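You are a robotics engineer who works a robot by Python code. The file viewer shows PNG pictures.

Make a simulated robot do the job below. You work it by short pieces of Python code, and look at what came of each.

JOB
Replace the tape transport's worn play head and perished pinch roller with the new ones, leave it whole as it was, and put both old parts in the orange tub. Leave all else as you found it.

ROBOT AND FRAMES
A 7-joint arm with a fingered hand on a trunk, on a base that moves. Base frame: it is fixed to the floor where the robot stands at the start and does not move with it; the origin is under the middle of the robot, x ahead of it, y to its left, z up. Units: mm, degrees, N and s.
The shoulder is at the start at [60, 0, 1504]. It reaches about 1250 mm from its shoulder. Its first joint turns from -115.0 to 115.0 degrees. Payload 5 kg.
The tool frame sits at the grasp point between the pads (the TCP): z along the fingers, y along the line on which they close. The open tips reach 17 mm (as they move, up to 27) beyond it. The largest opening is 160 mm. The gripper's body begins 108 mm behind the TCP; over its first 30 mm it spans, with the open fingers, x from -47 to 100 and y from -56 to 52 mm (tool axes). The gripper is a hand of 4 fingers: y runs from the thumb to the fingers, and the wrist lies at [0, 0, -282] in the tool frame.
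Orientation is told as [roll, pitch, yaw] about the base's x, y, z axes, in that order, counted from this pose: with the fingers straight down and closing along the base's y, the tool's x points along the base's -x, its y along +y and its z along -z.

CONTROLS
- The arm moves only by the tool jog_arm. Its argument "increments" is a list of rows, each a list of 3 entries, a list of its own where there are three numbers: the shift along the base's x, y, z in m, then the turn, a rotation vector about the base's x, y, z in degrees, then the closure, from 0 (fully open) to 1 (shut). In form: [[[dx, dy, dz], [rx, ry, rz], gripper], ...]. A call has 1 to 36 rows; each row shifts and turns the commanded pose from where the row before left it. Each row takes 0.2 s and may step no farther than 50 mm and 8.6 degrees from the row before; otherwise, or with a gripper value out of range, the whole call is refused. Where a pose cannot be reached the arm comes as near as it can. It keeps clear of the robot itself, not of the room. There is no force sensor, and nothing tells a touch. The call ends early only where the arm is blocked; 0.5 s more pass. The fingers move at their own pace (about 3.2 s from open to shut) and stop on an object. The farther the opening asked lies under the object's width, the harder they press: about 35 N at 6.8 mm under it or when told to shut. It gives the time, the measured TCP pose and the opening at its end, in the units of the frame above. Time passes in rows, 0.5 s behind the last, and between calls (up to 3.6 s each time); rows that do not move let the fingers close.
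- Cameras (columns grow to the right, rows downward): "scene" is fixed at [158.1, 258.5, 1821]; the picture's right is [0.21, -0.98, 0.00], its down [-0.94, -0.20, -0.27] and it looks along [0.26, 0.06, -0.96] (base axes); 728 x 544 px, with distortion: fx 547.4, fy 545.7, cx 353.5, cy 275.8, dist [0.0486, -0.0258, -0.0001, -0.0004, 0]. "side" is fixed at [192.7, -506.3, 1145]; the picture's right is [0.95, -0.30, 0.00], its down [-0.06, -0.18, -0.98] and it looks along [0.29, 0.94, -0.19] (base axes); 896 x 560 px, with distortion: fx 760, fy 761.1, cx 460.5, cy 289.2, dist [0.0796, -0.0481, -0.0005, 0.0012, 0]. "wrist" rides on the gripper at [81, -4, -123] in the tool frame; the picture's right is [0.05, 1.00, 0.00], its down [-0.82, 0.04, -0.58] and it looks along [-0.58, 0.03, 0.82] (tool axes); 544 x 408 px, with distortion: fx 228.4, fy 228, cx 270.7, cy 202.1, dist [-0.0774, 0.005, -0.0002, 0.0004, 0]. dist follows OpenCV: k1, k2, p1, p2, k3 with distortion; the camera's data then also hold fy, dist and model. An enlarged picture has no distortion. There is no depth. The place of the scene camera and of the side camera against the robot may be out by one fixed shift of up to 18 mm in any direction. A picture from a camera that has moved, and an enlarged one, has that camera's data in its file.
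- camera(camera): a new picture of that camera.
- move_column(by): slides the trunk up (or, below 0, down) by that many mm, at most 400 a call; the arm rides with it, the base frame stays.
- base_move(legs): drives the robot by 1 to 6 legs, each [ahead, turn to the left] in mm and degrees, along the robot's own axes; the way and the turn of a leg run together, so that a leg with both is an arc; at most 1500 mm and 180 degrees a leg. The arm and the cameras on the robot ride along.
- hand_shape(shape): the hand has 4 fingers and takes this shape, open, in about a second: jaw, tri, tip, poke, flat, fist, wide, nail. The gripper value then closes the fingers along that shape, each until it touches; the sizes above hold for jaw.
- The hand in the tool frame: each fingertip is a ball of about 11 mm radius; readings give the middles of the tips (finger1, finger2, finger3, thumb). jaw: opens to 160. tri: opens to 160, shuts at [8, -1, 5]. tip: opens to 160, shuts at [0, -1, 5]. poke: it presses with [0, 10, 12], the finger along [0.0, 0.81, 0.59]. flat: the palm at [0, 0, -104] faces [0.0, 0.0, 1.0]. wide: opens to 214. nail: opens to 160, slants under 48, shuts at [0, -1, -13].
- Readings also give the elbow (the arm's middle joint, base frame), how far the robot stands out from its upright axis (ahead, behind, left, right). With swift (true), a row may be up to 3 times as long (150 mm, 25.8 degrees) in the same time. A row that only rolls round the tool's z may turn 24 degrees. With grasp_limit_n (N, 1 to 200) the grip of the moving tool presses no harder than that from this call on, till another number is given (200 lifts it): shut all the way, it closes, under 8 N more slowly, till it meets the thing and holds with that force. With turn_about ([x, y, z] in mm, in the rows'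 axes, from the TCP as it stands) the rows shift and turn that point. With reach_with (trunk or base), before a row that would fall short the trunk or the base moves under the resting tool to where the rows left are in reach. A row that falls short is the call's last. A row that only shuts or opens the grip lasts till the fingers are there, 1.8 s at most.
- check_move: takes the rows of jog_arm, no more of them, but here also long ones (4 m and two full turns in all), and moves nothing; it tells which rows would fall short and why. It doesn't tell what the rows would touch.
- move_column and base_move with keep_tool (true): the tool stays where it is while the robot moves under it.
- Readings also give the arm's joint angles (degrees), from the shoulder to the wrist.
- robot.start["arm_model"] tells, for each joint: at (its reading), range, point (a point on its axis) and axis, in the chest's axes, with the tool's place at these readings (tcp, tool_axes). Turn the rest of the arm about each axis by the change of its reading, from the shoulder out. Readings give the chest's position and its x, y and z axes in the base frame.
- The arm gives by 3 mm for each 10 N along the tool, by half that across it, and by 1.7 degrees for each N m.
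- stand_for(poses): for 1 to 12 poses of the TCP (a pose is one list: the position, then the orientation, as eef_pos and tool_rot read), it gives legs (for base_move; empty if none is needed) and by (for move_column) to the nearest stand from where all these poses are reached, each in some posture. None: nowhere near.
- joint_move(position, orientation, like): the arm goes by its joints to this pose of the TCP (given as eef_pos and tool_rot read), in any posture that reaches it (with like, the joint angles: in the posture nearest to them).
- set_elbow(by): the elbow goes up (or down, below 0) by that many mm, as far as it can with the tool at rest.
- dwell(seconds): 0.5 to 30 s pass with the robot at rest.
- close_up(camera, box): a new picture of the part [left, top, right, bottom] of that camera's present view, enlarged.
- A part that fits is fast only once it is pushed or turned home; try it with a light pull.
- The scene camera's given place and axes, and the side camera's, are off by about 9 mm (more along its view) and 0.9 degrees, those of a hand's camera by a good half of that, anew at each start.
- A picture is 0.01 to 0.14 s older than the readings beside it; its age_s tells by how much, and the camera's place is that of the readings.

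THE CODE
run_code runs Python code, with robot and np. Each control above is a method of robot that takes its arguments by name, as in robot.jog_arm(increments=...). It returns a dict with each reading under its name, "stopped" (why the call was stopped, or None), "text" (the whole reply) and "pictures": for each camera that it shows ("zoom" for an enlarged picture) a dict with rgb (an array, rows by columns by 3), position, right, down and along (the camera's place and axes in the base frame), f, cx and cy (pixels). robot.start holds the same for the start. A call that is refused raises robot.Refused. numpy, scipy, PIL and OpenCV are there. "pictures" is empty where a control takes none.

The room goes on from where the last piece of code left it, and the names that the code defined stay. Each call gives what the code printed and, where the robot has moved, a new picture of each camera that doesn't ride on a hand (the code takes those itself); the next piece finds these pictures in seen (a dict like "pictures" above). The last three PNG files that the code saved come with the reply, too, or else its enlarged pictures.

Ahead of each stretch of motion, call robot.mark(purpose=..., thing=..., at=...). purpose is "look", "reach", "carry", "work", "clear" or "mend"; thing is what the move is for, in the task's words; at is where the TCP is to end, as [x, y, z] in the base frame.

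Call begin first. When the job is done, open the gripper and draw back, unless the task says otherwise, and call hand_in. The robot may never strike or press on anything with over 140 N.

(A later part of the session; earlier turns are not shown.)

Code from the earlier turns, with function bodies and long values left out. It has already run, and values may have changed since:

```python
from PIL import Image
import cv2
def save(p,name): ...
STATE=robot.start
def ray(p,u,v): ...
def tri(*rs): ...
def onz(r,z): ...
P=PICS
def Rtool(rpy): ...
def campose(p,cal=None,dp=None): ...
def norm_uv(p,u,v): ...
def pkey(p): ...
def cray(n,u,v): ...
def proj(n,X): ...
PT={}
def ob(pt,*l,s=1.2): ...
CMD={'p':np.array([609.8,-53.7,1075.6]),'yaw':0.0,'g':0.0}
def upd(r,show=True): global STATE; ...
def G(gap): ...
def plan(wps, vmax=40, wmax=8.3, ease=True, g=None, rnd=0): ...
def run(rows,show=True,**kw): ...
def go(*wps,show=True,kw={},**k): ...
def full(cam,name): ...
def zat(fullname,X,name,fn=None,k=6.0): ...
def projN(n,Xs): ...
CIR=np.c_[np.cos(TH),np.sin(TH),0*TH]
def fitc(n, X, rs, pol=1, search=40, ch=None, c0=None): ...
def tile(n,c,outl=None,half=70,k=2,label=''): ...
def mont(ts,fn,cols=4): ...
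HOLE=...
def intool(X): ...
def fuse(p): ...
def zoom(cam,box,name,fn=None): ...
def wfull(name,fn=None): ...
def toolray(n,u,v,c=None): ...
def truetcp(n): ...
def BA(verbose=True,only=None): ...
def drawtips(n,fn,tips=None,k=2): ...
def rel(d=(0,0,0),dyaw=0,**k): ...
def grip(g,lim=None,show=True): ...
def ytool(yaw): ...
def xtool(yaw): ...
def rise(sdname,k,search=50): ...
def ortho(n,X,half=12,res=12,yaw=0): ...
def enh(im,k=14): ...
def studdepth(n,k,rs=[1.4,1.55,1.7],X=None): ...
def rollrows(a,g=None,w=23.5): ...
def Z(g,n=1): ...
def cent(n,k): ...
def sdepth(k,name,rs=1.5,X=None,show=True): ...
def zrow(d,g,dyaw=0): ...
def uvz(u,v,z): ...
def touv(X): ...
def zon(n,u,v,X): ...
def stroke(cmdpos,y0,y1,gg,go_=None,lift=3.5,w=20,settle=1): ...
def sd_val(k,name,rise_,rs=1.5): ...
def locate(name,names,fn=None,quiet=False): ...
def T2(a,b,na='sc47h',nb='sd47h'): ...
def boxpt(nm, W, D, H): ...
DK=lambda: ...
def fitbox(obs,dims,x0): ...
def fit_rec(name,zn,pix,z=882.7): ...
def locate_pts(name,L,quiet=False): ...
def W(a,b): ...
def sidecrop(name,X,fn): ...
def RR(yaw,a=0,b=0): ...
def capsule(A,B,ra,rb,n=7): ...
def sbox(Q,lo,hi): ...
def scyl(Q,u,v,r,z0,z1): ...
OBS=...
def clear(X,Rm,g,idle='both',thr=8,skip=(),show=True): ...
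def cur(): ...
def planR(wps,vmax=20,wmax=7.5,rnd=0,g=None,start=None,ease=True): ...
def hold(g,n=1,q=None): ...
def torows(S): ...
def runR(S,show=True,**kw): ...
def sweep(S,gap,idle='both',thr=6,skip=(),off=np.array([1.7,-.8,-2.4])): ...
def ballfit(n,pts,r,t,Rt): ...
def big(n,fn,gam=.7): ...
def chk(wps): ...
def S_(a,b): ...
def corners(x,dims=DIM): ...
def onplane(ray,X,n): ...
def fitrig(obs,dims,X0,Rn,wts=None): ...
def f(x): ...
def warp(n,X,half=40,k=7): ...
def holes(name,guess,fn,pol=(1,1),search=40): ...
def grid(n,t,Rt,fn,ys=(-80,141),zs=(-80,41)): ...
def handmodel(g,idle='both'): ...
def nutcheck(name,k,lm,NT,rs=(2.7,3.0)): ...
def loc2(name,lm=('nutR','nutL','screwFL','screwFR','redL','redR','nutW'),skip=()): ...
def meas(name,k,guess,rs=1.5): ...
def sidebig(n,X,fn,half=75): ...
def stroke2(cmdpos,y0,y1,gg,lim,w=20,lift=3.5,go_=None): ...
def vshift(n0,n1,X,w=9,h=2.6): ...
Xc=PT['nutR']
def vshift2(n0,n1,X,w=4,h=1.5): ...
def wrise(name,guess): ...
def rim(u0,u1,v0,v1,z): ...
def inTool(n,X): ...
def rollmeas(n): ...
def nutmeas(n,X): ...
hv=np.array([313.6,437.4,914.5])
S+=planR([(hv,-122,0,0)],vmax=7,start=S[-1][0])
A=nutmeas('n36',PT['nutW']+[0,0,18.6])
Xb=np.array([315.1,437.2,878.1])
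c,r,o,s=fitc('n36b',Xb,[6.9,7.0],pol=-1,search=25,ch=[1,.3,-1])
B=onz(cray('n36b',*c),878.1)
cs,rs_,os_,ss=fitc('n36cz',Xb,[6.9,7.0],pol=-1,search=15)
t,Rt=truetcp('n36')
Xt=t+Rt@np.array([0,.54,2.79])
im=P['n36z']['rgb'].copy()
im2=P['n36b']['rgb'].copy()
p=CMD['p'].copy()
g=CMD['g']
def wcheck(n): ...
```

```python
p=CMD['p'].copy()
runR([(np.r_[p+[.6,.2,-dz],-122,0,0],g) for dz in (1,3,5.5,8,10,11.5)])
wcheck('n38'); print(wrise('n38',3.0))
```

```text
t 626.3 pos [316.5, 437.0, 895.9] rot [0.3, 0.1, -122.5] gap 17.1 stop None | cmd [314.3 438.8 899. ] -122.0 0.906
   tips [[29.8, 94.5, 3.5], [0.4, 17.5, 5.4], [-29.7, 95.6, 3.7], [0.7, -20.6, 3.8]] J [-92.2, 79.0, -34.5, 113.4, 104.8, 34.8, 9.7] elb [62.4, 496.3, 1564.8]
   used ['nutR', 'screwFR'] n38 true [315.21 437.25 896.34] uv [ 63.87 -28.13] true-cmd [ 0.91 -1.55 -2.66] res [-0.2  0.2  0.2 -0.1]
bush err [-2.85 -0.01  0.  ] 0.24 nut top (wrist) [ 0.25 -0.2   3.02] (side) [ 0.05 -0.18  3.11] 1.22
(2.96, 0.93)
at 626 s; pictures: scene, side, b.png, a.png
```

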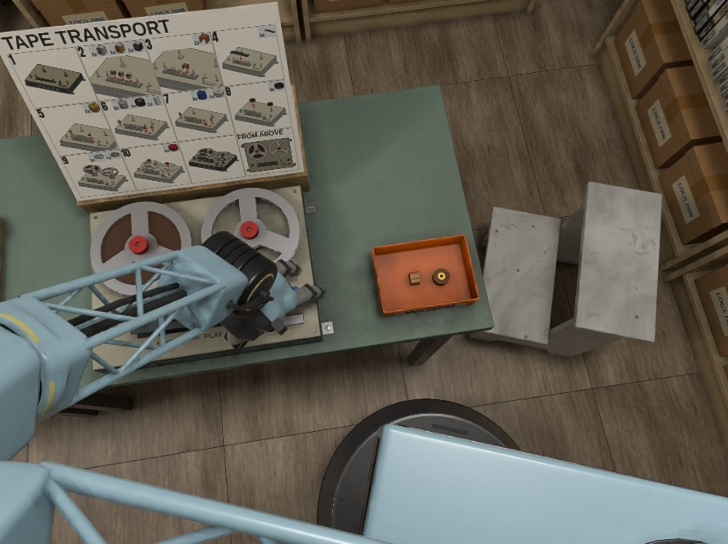

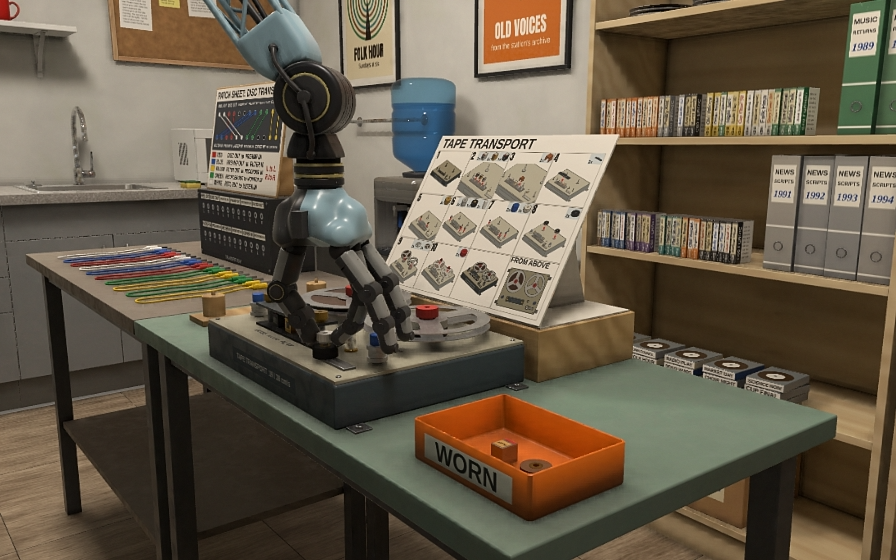

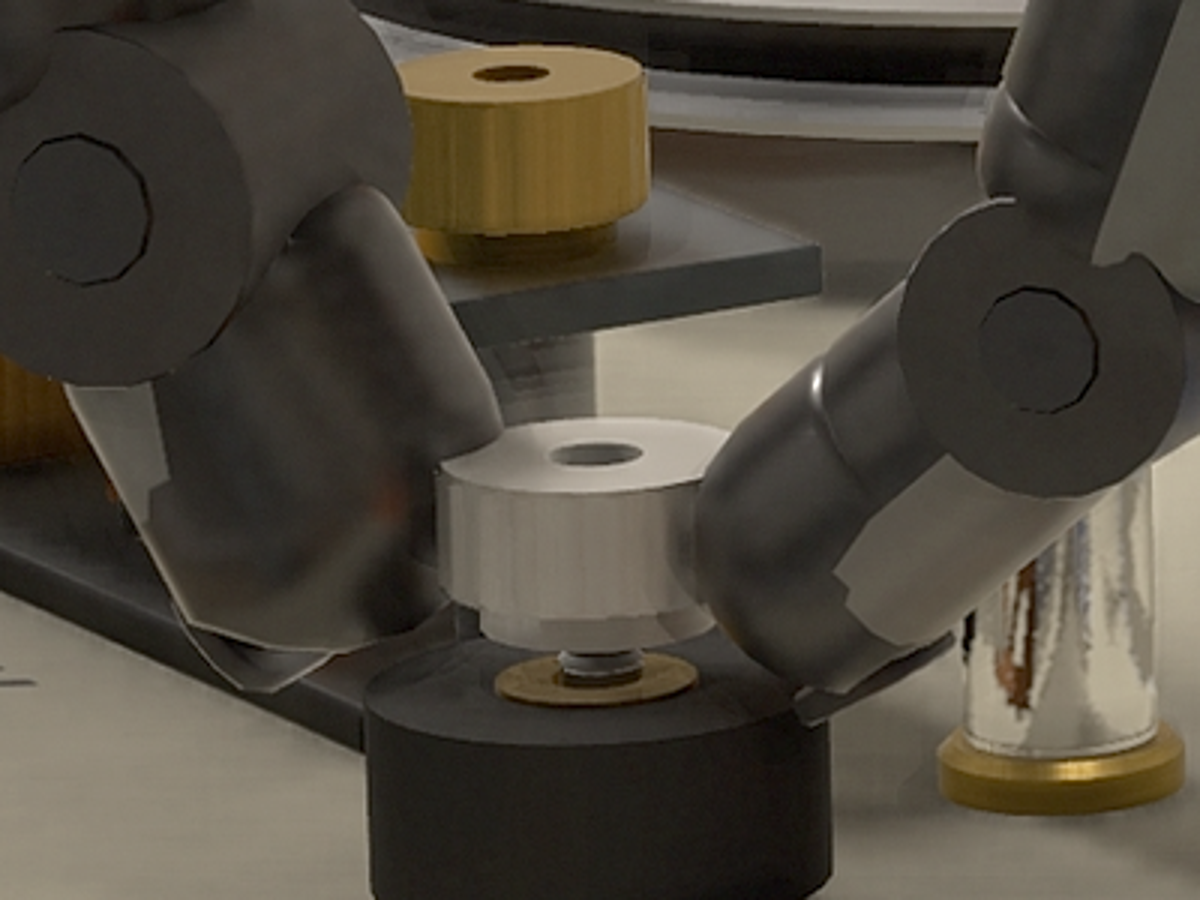

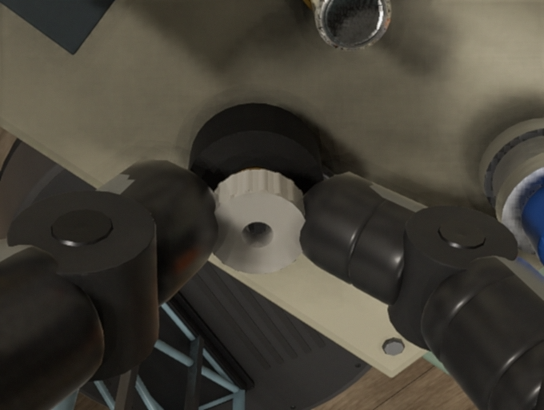

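```python
robot.mark(purpose='work',thing='white pinch roller nut',at=[315.5,437.1,894.5])
run(zrow([-.3,-.3,-.3],g,-5)+zrow([-.4,-.5,-.2],g,-8.4)+rollrows(-278-CMD['yaw']+13.4,g,w=19),grasp_limit_n=15)
print(wrise('n39',2.55)); t,Rt=meas('n39','nutW',2.55,rs=2.0)
```

```text
t 629.2 pos [316.1, 436.6, 895.5] rot [0.6, 0.2, 81.7] gap 17.0 stop None | cmd [313.6 438.  898.5] -278.0 0.906
   tips [[29.8, 94.5, 3.5], [0.4, 17.5, 5.4], [-30.0, 94.6, 5.6], [0.7, -20.6, 3.8]] J [-64.3, 69.5, -5.3, 112.9, 109.6, 5.7, 141.2] elb [271.6, 434.2, 1639.7]
(2.56, 0.97)
   used ['nutR', 'nutL', 'screwFR', 'redL'] n39 true [315.98 437.05 895.55] uv [ 64.33 -27.48] true-cmd [ 2.38 -0.95 -2.95] res [ 0.1  0.7 -0.3 -0.7  0.1 -0.1  0.1 -0.3]
    nutW rise 2.44 side [-0.03  0.  ] in tool [-0.01  0.51  2.38] s 1.16
n39s nutW stud depth 2.58 contrast 40.6 hole r 3.37
at 629 s; pictures: scene, side, a.png
```

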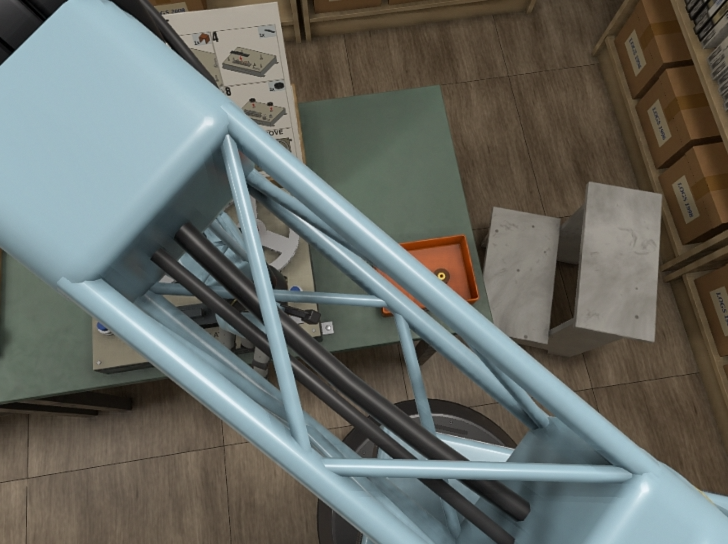

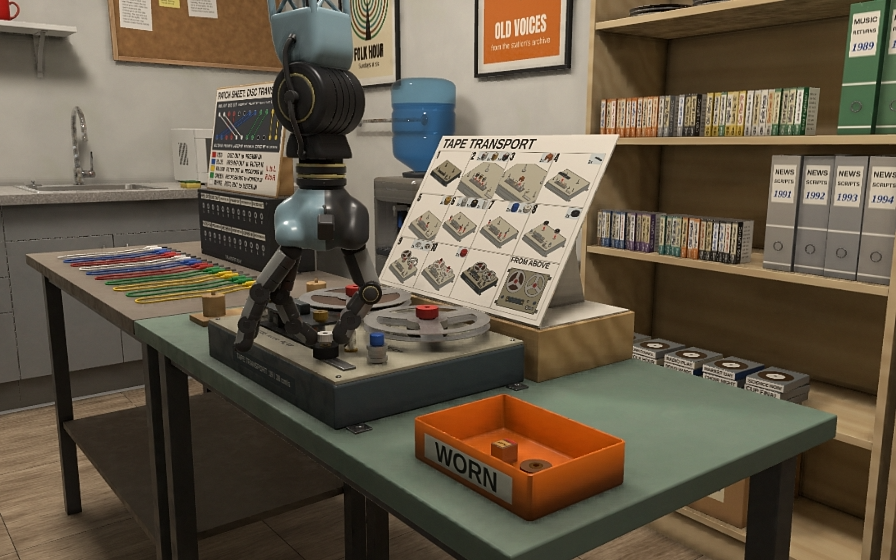

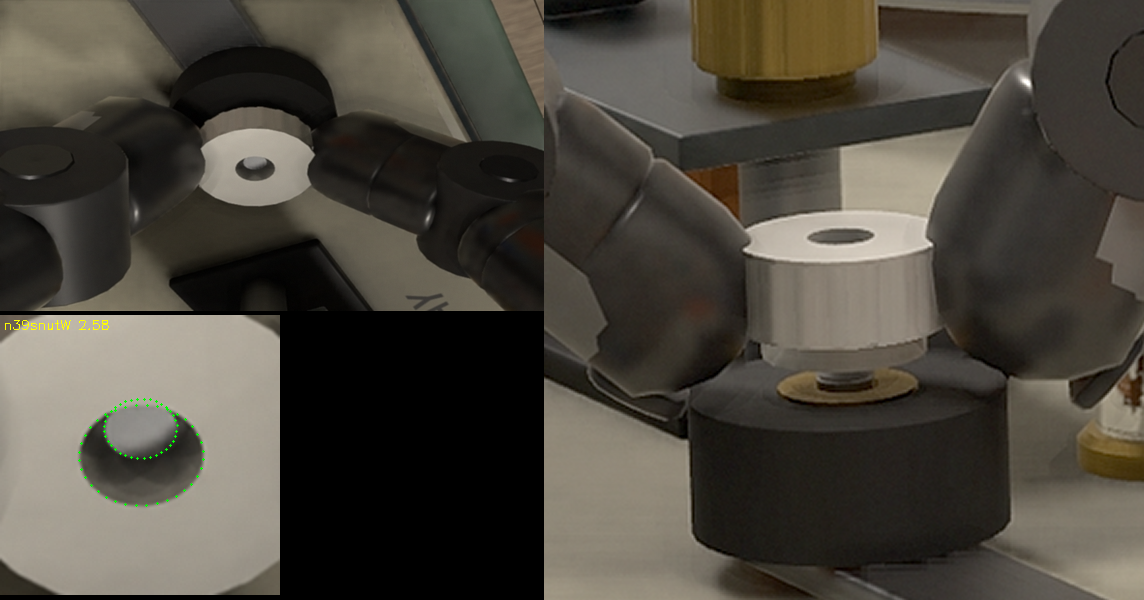

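```python
rW=2.56
for i in range(3):
    cpW=np.array([313.3,437.8,897.0+rW-.1])
    stroke2(cpW,-122,-285,G(15),15,lift=7)
    r_,s_=wrise('n%d'%(40+i),rW-.45); print('rise',r_,s_)
    ok=abs(rW-r_-.45)<.13 and STATE['finger_gap']>16.2
    rW=r_
    if not ok: break
t,Rt=meas('n43','nutW',rW,rs=2.0)
```

```text
t 636.1 pos [313.0, 437.8, 896.7] rot [0.3, 0.2, 74.4] gap 17.9 stop None | cmd [313.3 437.8 899.5] -285.0 0.906
   tips [[29.8, 94.5, 3.5], [0.4, 17.5, 5.4], [-30.0, 94.6, 5.6], [-0.4, -20.6, 3.0]] J [-63.5, 69.4, -4.4, 113.1, 117.8, 4.8, 139.9] elb [276.2, 432.3, 1637.9]
rise 2.13 0.97
t 643.3 pos [314.3, 437.5, 896.1] rot [0.3, 0.1, 74.6] gap 18.1 stop None | cmd [313.3 437.8 899. ] -285.0 0.906
   tips [[29.9, 94.8, 5.2], [0.4, 17.5, 5.4], [-30.1, 94.7, 4.0], [-0.4, -20.6, 3.0]] J [-62.9, 69.3, -3.9, 113.1, 121.2, 4.6, 136.0] elb [279.8, 427.6, 1641.3]
rise 1.69 0.97
t 650.6 pos [314.1, 437.4, 895.8] rot [0.4, -0.1, 74.4] gap 18.9 stop None | cmd [313.3 437.8 898.6] -285.0 0.906
   tips [[29.9, 94.8, 5.2], [0.4, 17.5, 5.4], [-29.6, 94.9, 4.4], [-0.4, -20.6, 3.0]] J [-62.4, 69.2, -3.3, 113.2, 123.9, 4.3, 133.1] elb [284.5, 424.2, 1638.6]
rise 1.23 0.97
   used ['nutR', 'screwFR', 'redL'] n43 true [315.89 437.75 895.55] uv [ 63.64 -27.32] true-cmd [ 2.59 -0.05 -3.04] res [-0.   0.3 -0.2  0.1  0.2 -0.6]
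    nutW rise 1.14 side [-0.04  0.01] in tool [0.72 0.24 3.68] s 1.39
n43s nutW stud depth 1.22 contrast 60.3 hole r 3.35
at 651 s; pictures: scene, side, a.png
```

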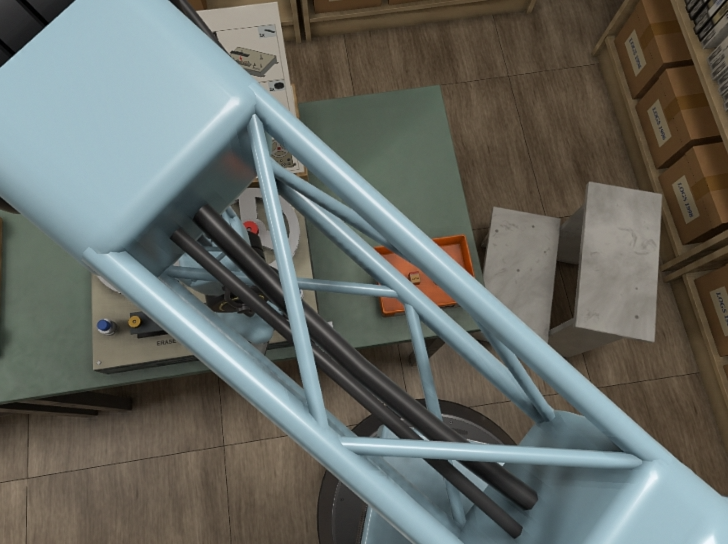

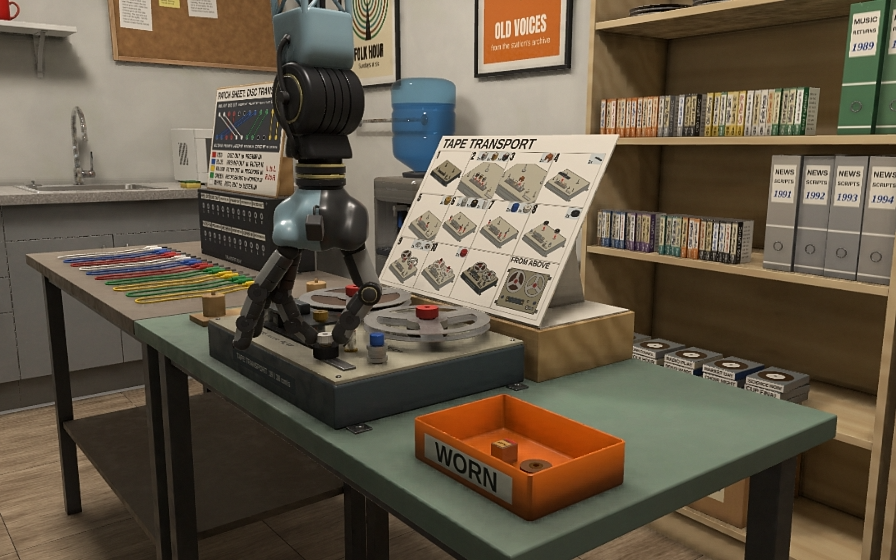

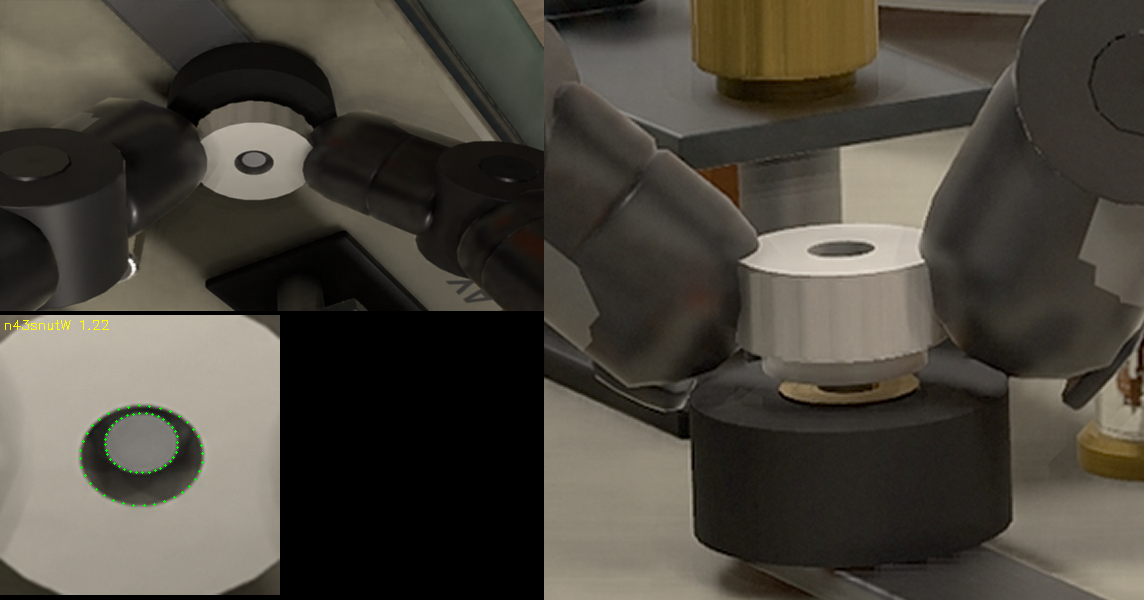

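```python
for i in range(2):
    cpW=np.array([313.3,437.8,897.0+rW-.1])
    stroke2(cpW,-122,-285,G(15),15,lift=7)
    r_,s_=wrise('n%d'%(44+i),rW-.45); print('rise',r_,s_)
    ok=abs(rW-r_-.45)<.13 and STATE['finger_gap']>16.2
    rW=r_
    if not ok: break
t,Rt=meas('n46','nutW',rW,rs=2.0)
```

```text
t 658.1 pos [315.8, 437.6, 894.5] rot [0.1, 0.2, 74.3] gap 17.8 stop None | cmd [313.3 437.8 898.1] -285.0 0.906
   tips [[29.9, 104.9, 1.7], [0.4, 17.5, 5.4], [-30.2, 107.3, -1.3], [-0.7, -20.2, 4.2]] J [-62.1, 69.6, -3.0, 112.9, 128.0, 3.7, 128.9] elb [282.2, 428.9, 1636.8]
rise 0.8 0.96
t 665.2 pos [315.8, 438.0, 894.9] rot [0.1, 0.1, 74.5] gap 19.3 stop None | cmd [313.3 437.8 897.7] -285.0 0.906
   tips [[30.3, 102.3, 1.9], [-0.4, 17.8, 5.8], [-30.4, 94.0, 3.7], [-0.4, -21.3, 2.6]] J [-62.3, 69.6, -3.1, 112.8, 128.7, 3.8, 128.2] elb [285.4, 428.3, 1638.4]
rise 0.32 0.97
   used ['nutR', 'screwFR', 'redL'] n46 true [316.05 437.69 894.73] uv [ 63.75 -27.19] true-cmd [ 2.75 -0.11 -2.97] res [ 0.4  0.3 -0.5 -0.   0.5 -0.5]
    nutW rise 0.22 side [-0.02  0.01] in tool [0.69 0.41 3.79] s 1.4
n46s nutW stud depth 0.3 contrast 57.2 hole r 3.34
at 665 s; pictures: scene, side, a.png
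```

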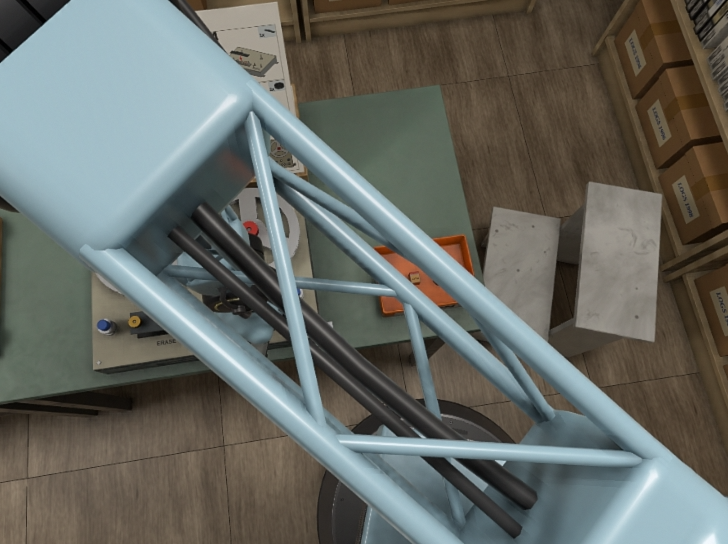

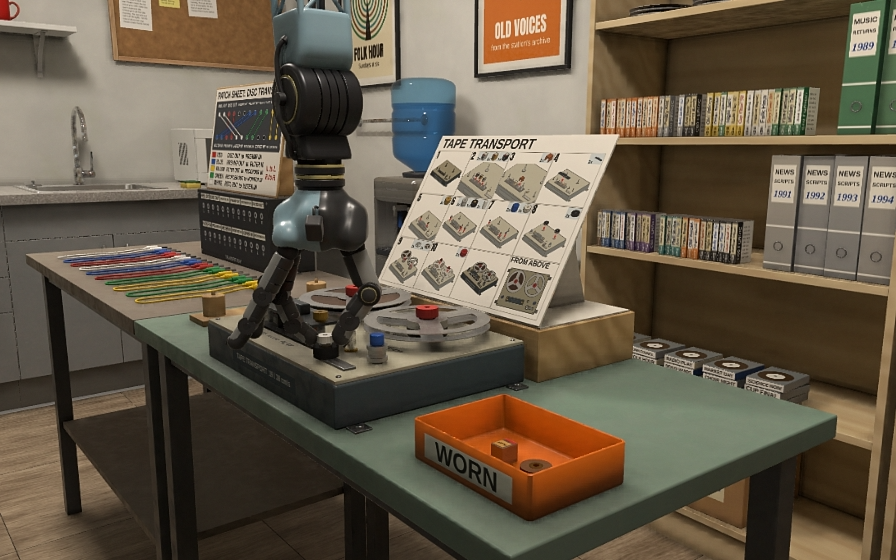

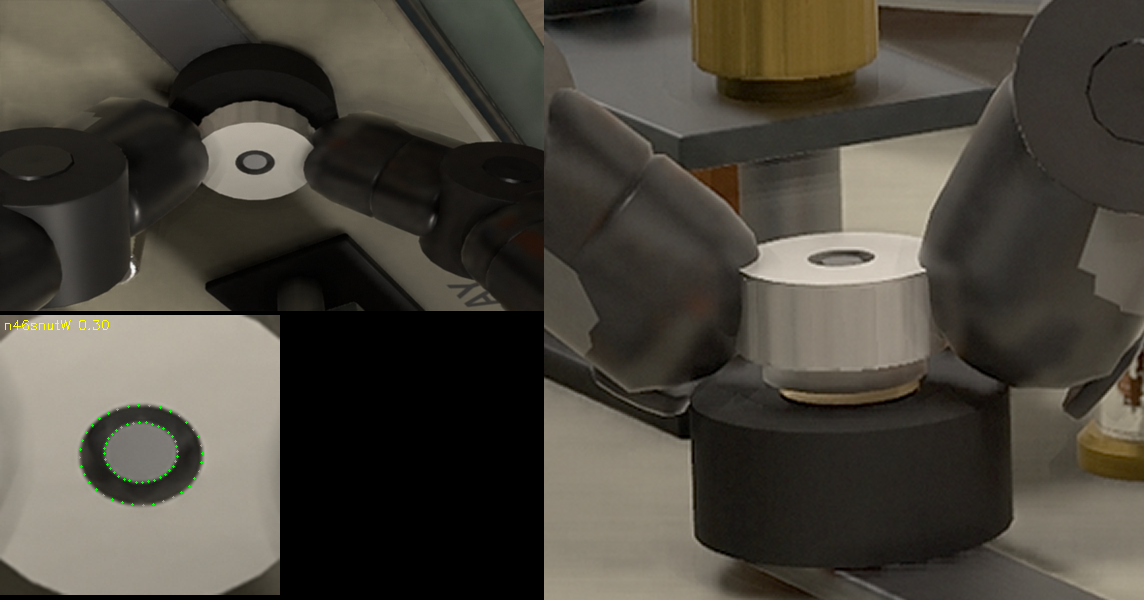

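```python
cpW=np.array([313.2,437.8,896.9])
stroke2(cpW,-122,-283,G(14),25,lift=7,w=14)
print(wrise('n47',0.0)); t,Rt=meas('n47','nutW',0.0,rs=2.0)
```

```text
t 673.0 pos [314.8, 435.2, 894.1] rot [0.5, 0.1, 76.6] gap 17.9 stop None | cmd [313.2 437.8 896.9] -283.0 0.912
   tips [[30.3, 101.0, 2.8], [0.0, 18.1, 5.8], [-30.4, 94.0, 3.7], [0.0, -20.2, 2.6]] J [-61.7, 69.9, -2.7, 112.9, 130.0, 3.9, 124.2] elb [289.3, 425.9, 1637.9]
(0.01, 0.99)
   used ['nutR', 'nutL', 'screwFR', 'redL'] n47 true [315.16 434.22 893.44] uv [ 66.69 -29.24] true-cmd [ 1.96 -3.58 -3.46] res [ 0.1  0.8  0.1 -0.8 -0.4 -0.2  0.6 -0.4]
    nutW rise -0.17 side [-0.05  0.01] in tool [-2.9   0.38  2.88] s 1.39
n47s nutW stud depth -0.02 contrast 67.5 hole r 3.34
at 673 s; pictures: scene, side, a.png
```

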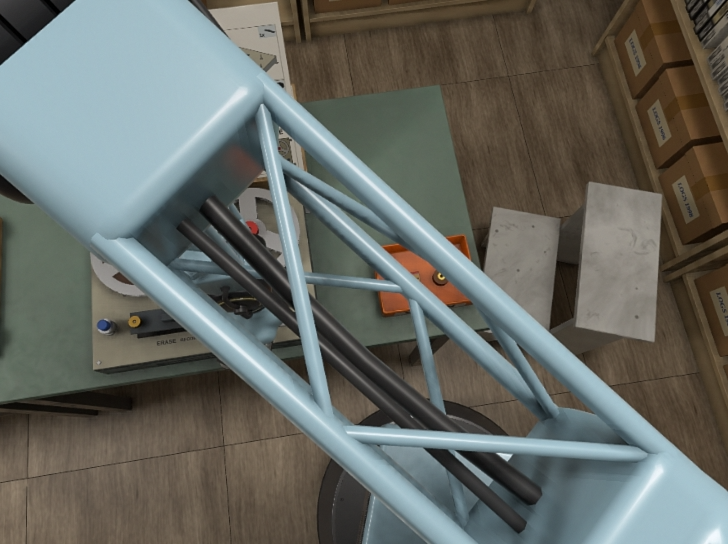

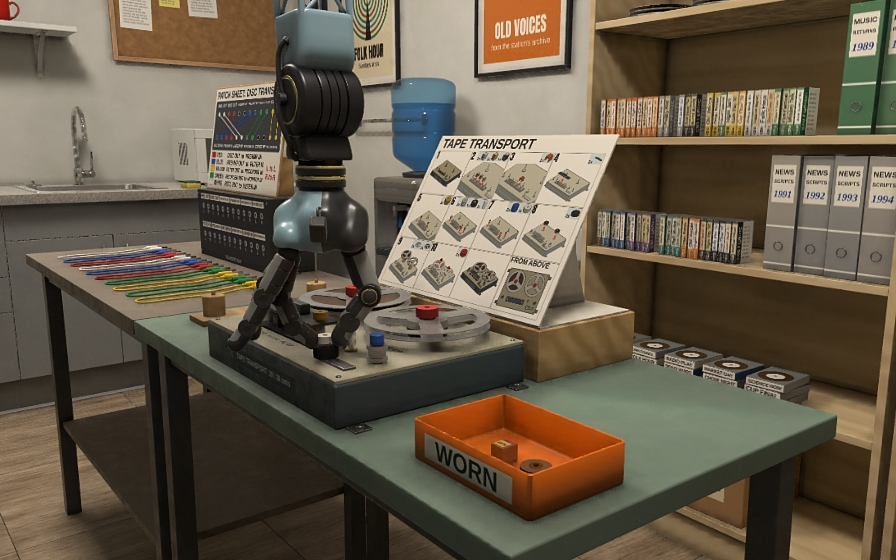

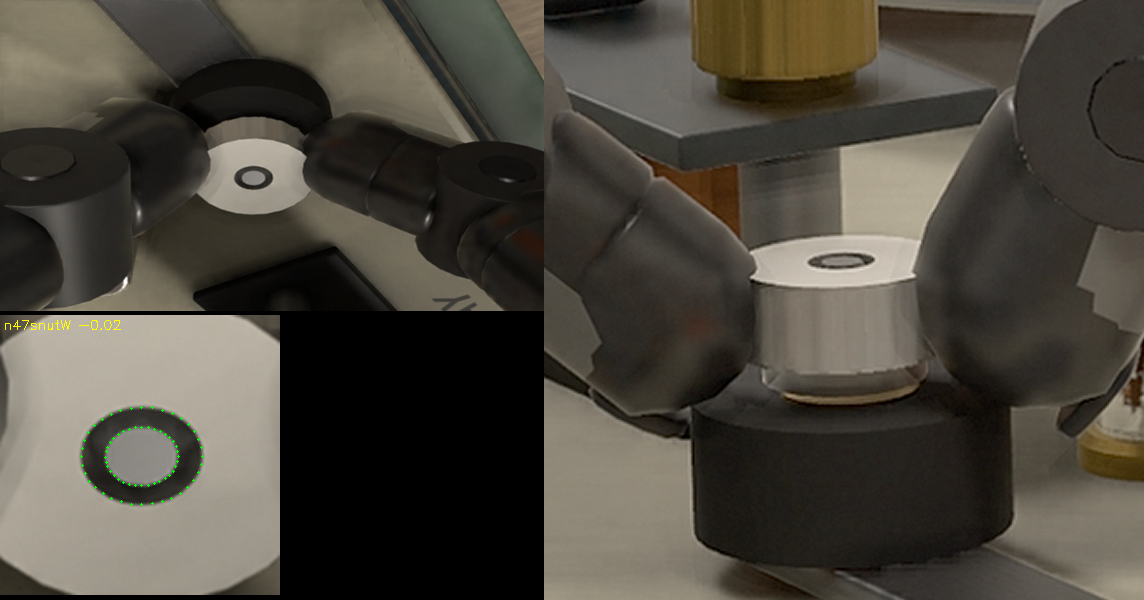

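```python
end=np.array([300.,400.,1040.])
robot.mark(purpose='clear',thing='white pinch roller nut',at=end.tolist())
OBS['nutW']=('c',64,-28,11,878,890.8)
S=hold(G(32),1)
S1=planR([(np.r_[CMD['p'][:2],960],-283,0,0),(end,-268,0,0)],vmax=20,wmax=5,rnd=20,g=G(32))
S+=[(q,(0.0 if q[2]>945 else gg)) for q,gg in S1]
S+=hold(0.0,1,S[-1][0])
c=robot.check_move(increments=torows(S))['text']; print(len(S),c[:60]); assert c.startswith('every')
runR(S)
wfull('f1'); zoom('wrist',[130,130,410,340],'f1p')
Image.fromarray(np.hstack([P['f1']['rgb'],cv2.resize(P['f1p']['rgb'],(544,408))])).resize((1632,612)).save('a.png')
full('side','f1S'); zoom('side',[235,270,415,382],'f1Sd'); Image.fromarray(P['f1Sd']['rgb']).resize((1344,836)).save('b.png')
```

```text
12 every row is in reach
fingertips at the last pose, as now be
t 676.7 pos [301.4, 399.3, 1036.6] rot [-0.1, 0.0, 91.8] gap 159.3 stop None | cmd [ 300.  400. 1040.] -268.0 0.0
   tips [[30.5, 123.8, -14.1], [0.5, 91.0, 5.3], [-30.1, 125.6, -15.6], [-0.3, -91.7, 3.4]] J [-57.3, 51.9, 1.1, 127.7, 120.8, -1.0, 115.7] elb [284.8, 356.9, 1781.6]
at 677 s; pictures: scene, side, a.png, b.png
```

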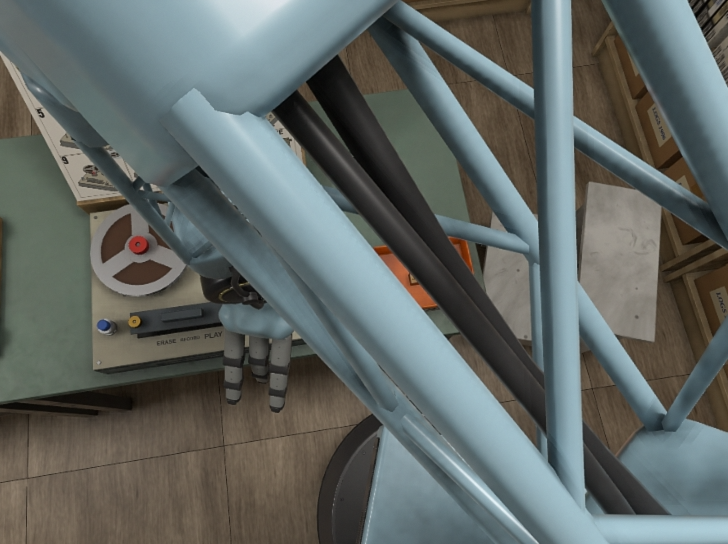

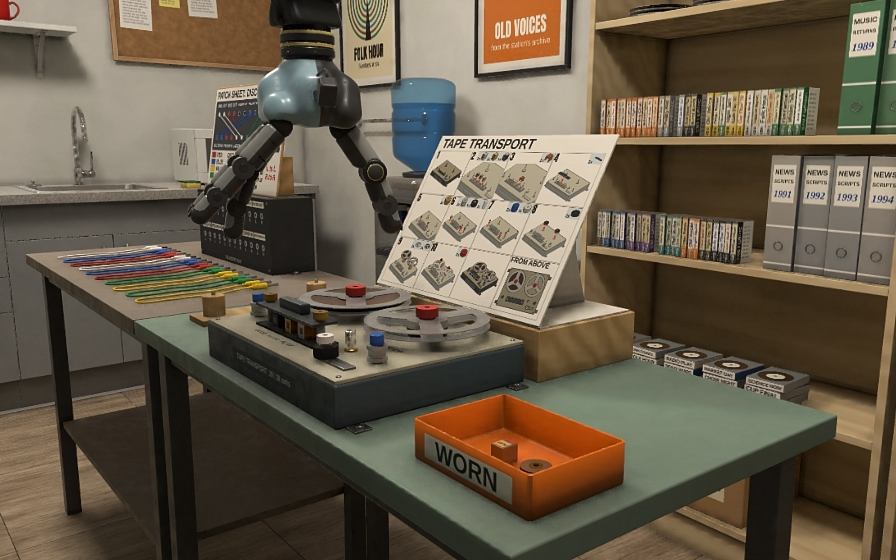

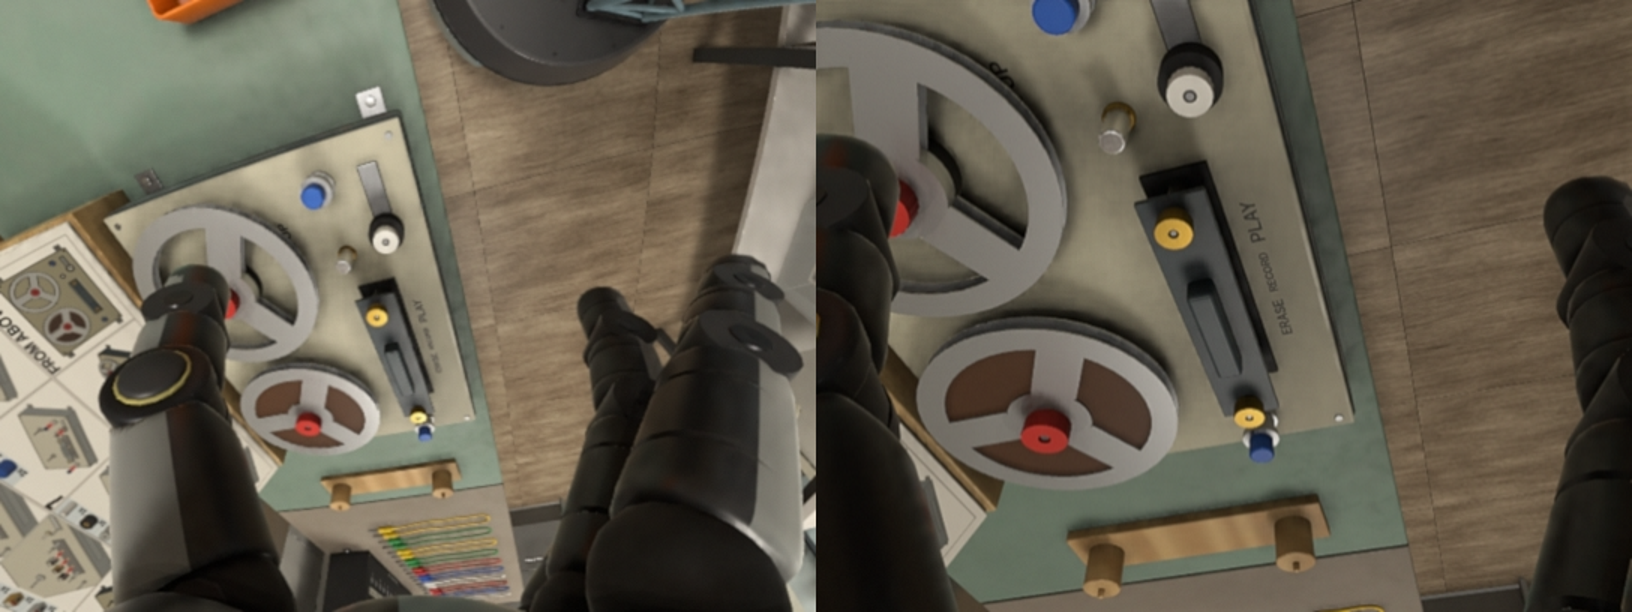

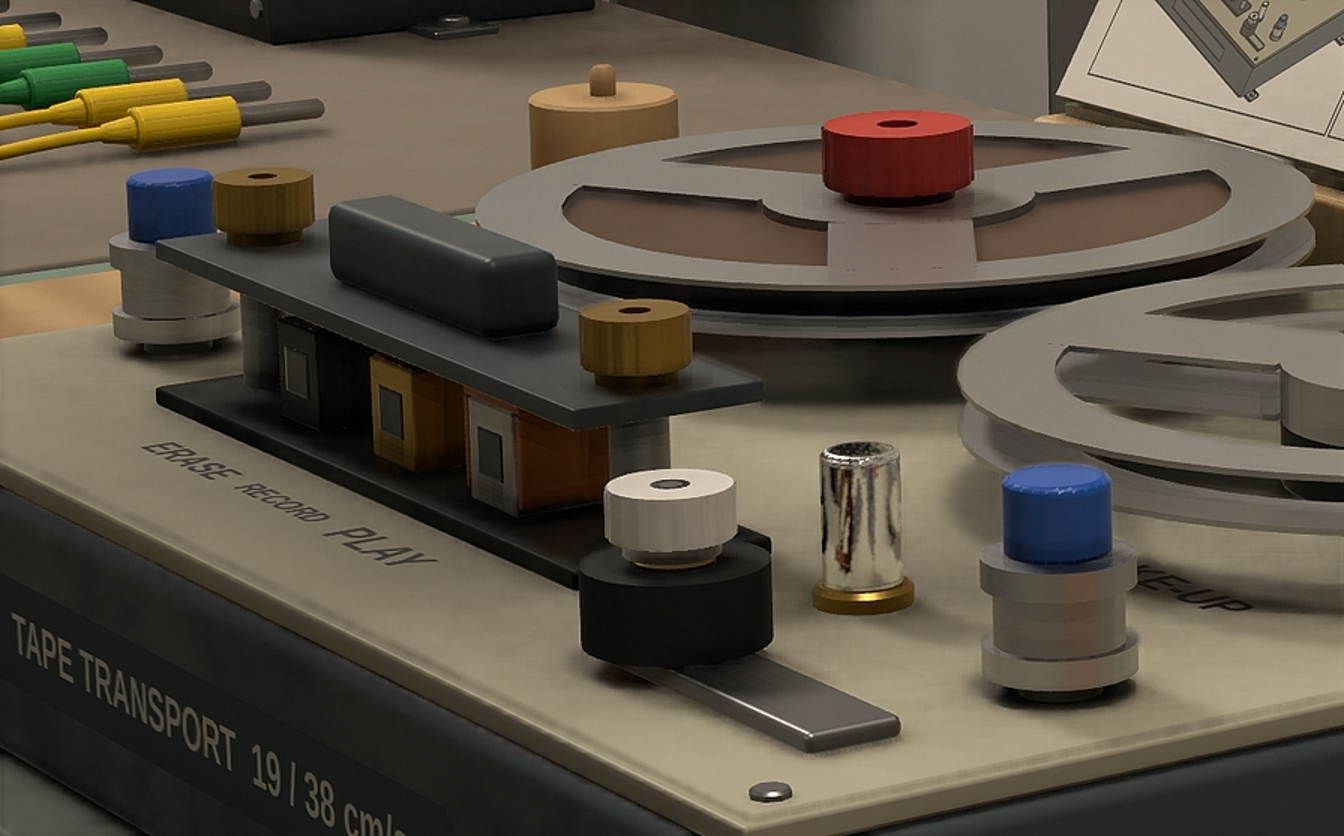

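```python
a=robot.start['pictures']['side']['rgb']; b=P['f1S']['rgb']
Image.fromarray(np.vstack([a[120:540,130:860],b[120:540,130:860]])).resize((1168,1344)).save('a.png')
print('nutW',wrise('f2',0.0))
zat('f1S',PT['nutR'],'f1R'); print('nutR',vshift2('sd3n','f1R',Xc,w=3,h=1.8))
zat('f1S',PT['nutL'],'f1L'); print('nutL',vshift2('sd6nutL','f1L',PT['nutL'],w=3,h=1.8),vshift2('sd14nutL','f1L',PT['nutL'],w=3,h=1.8))
zoom('side',[405,385,635,528],'f1T'); Image.fromarray(P['f1T']['rgb']).save('b.png')
```

```text
nutW (-0.01, 1.0)
nutR (-0.06, 0.97)
nutL (-0.02, 1.0) (0.03, 0.99)
at 677 s; pictures: a.png, b.png
```

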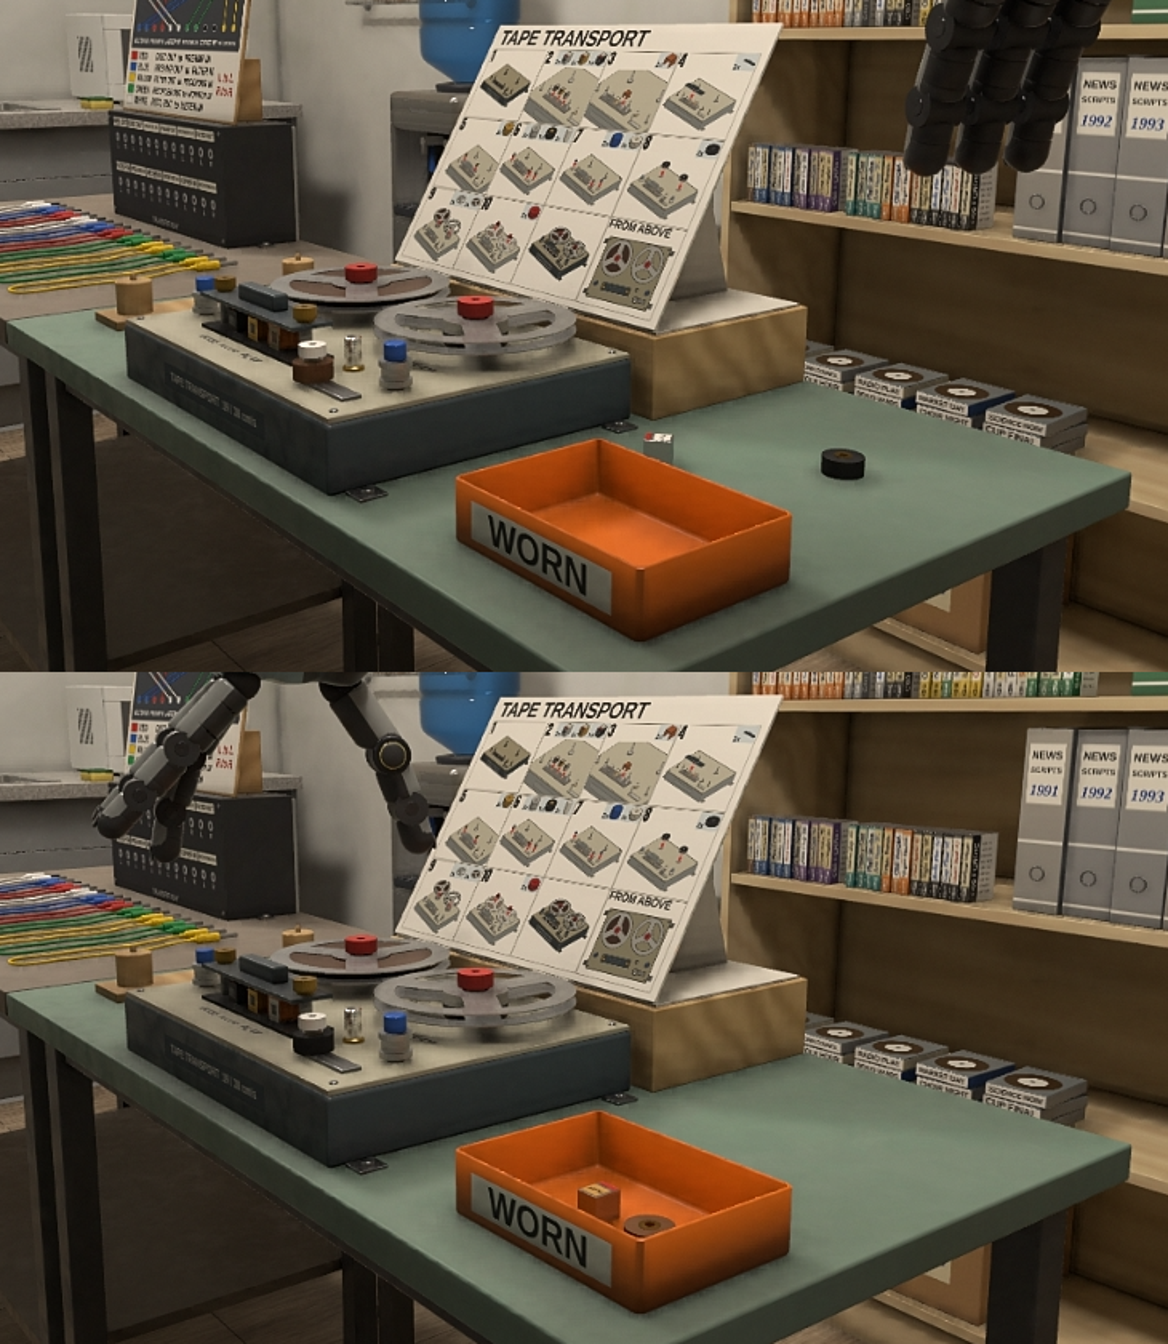

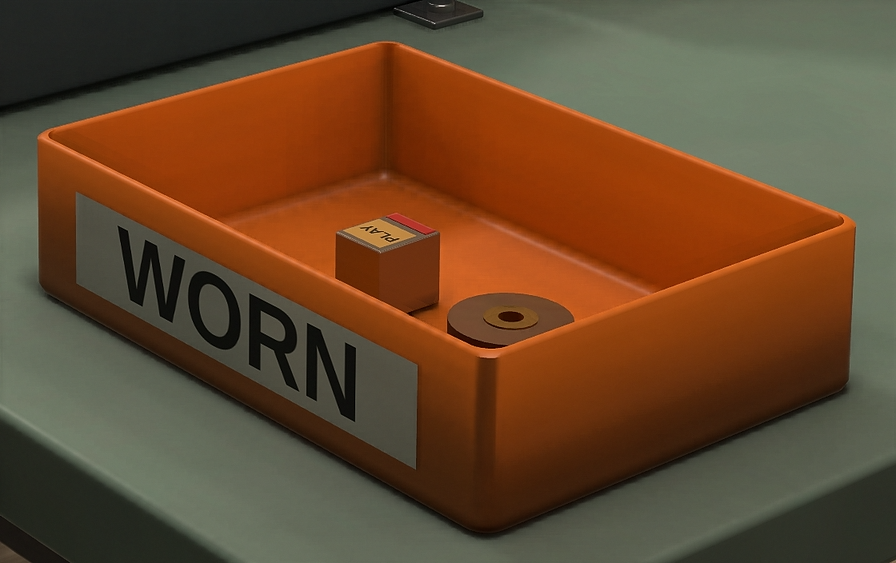

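Request:
hand_in()

```text
Handed in.
```

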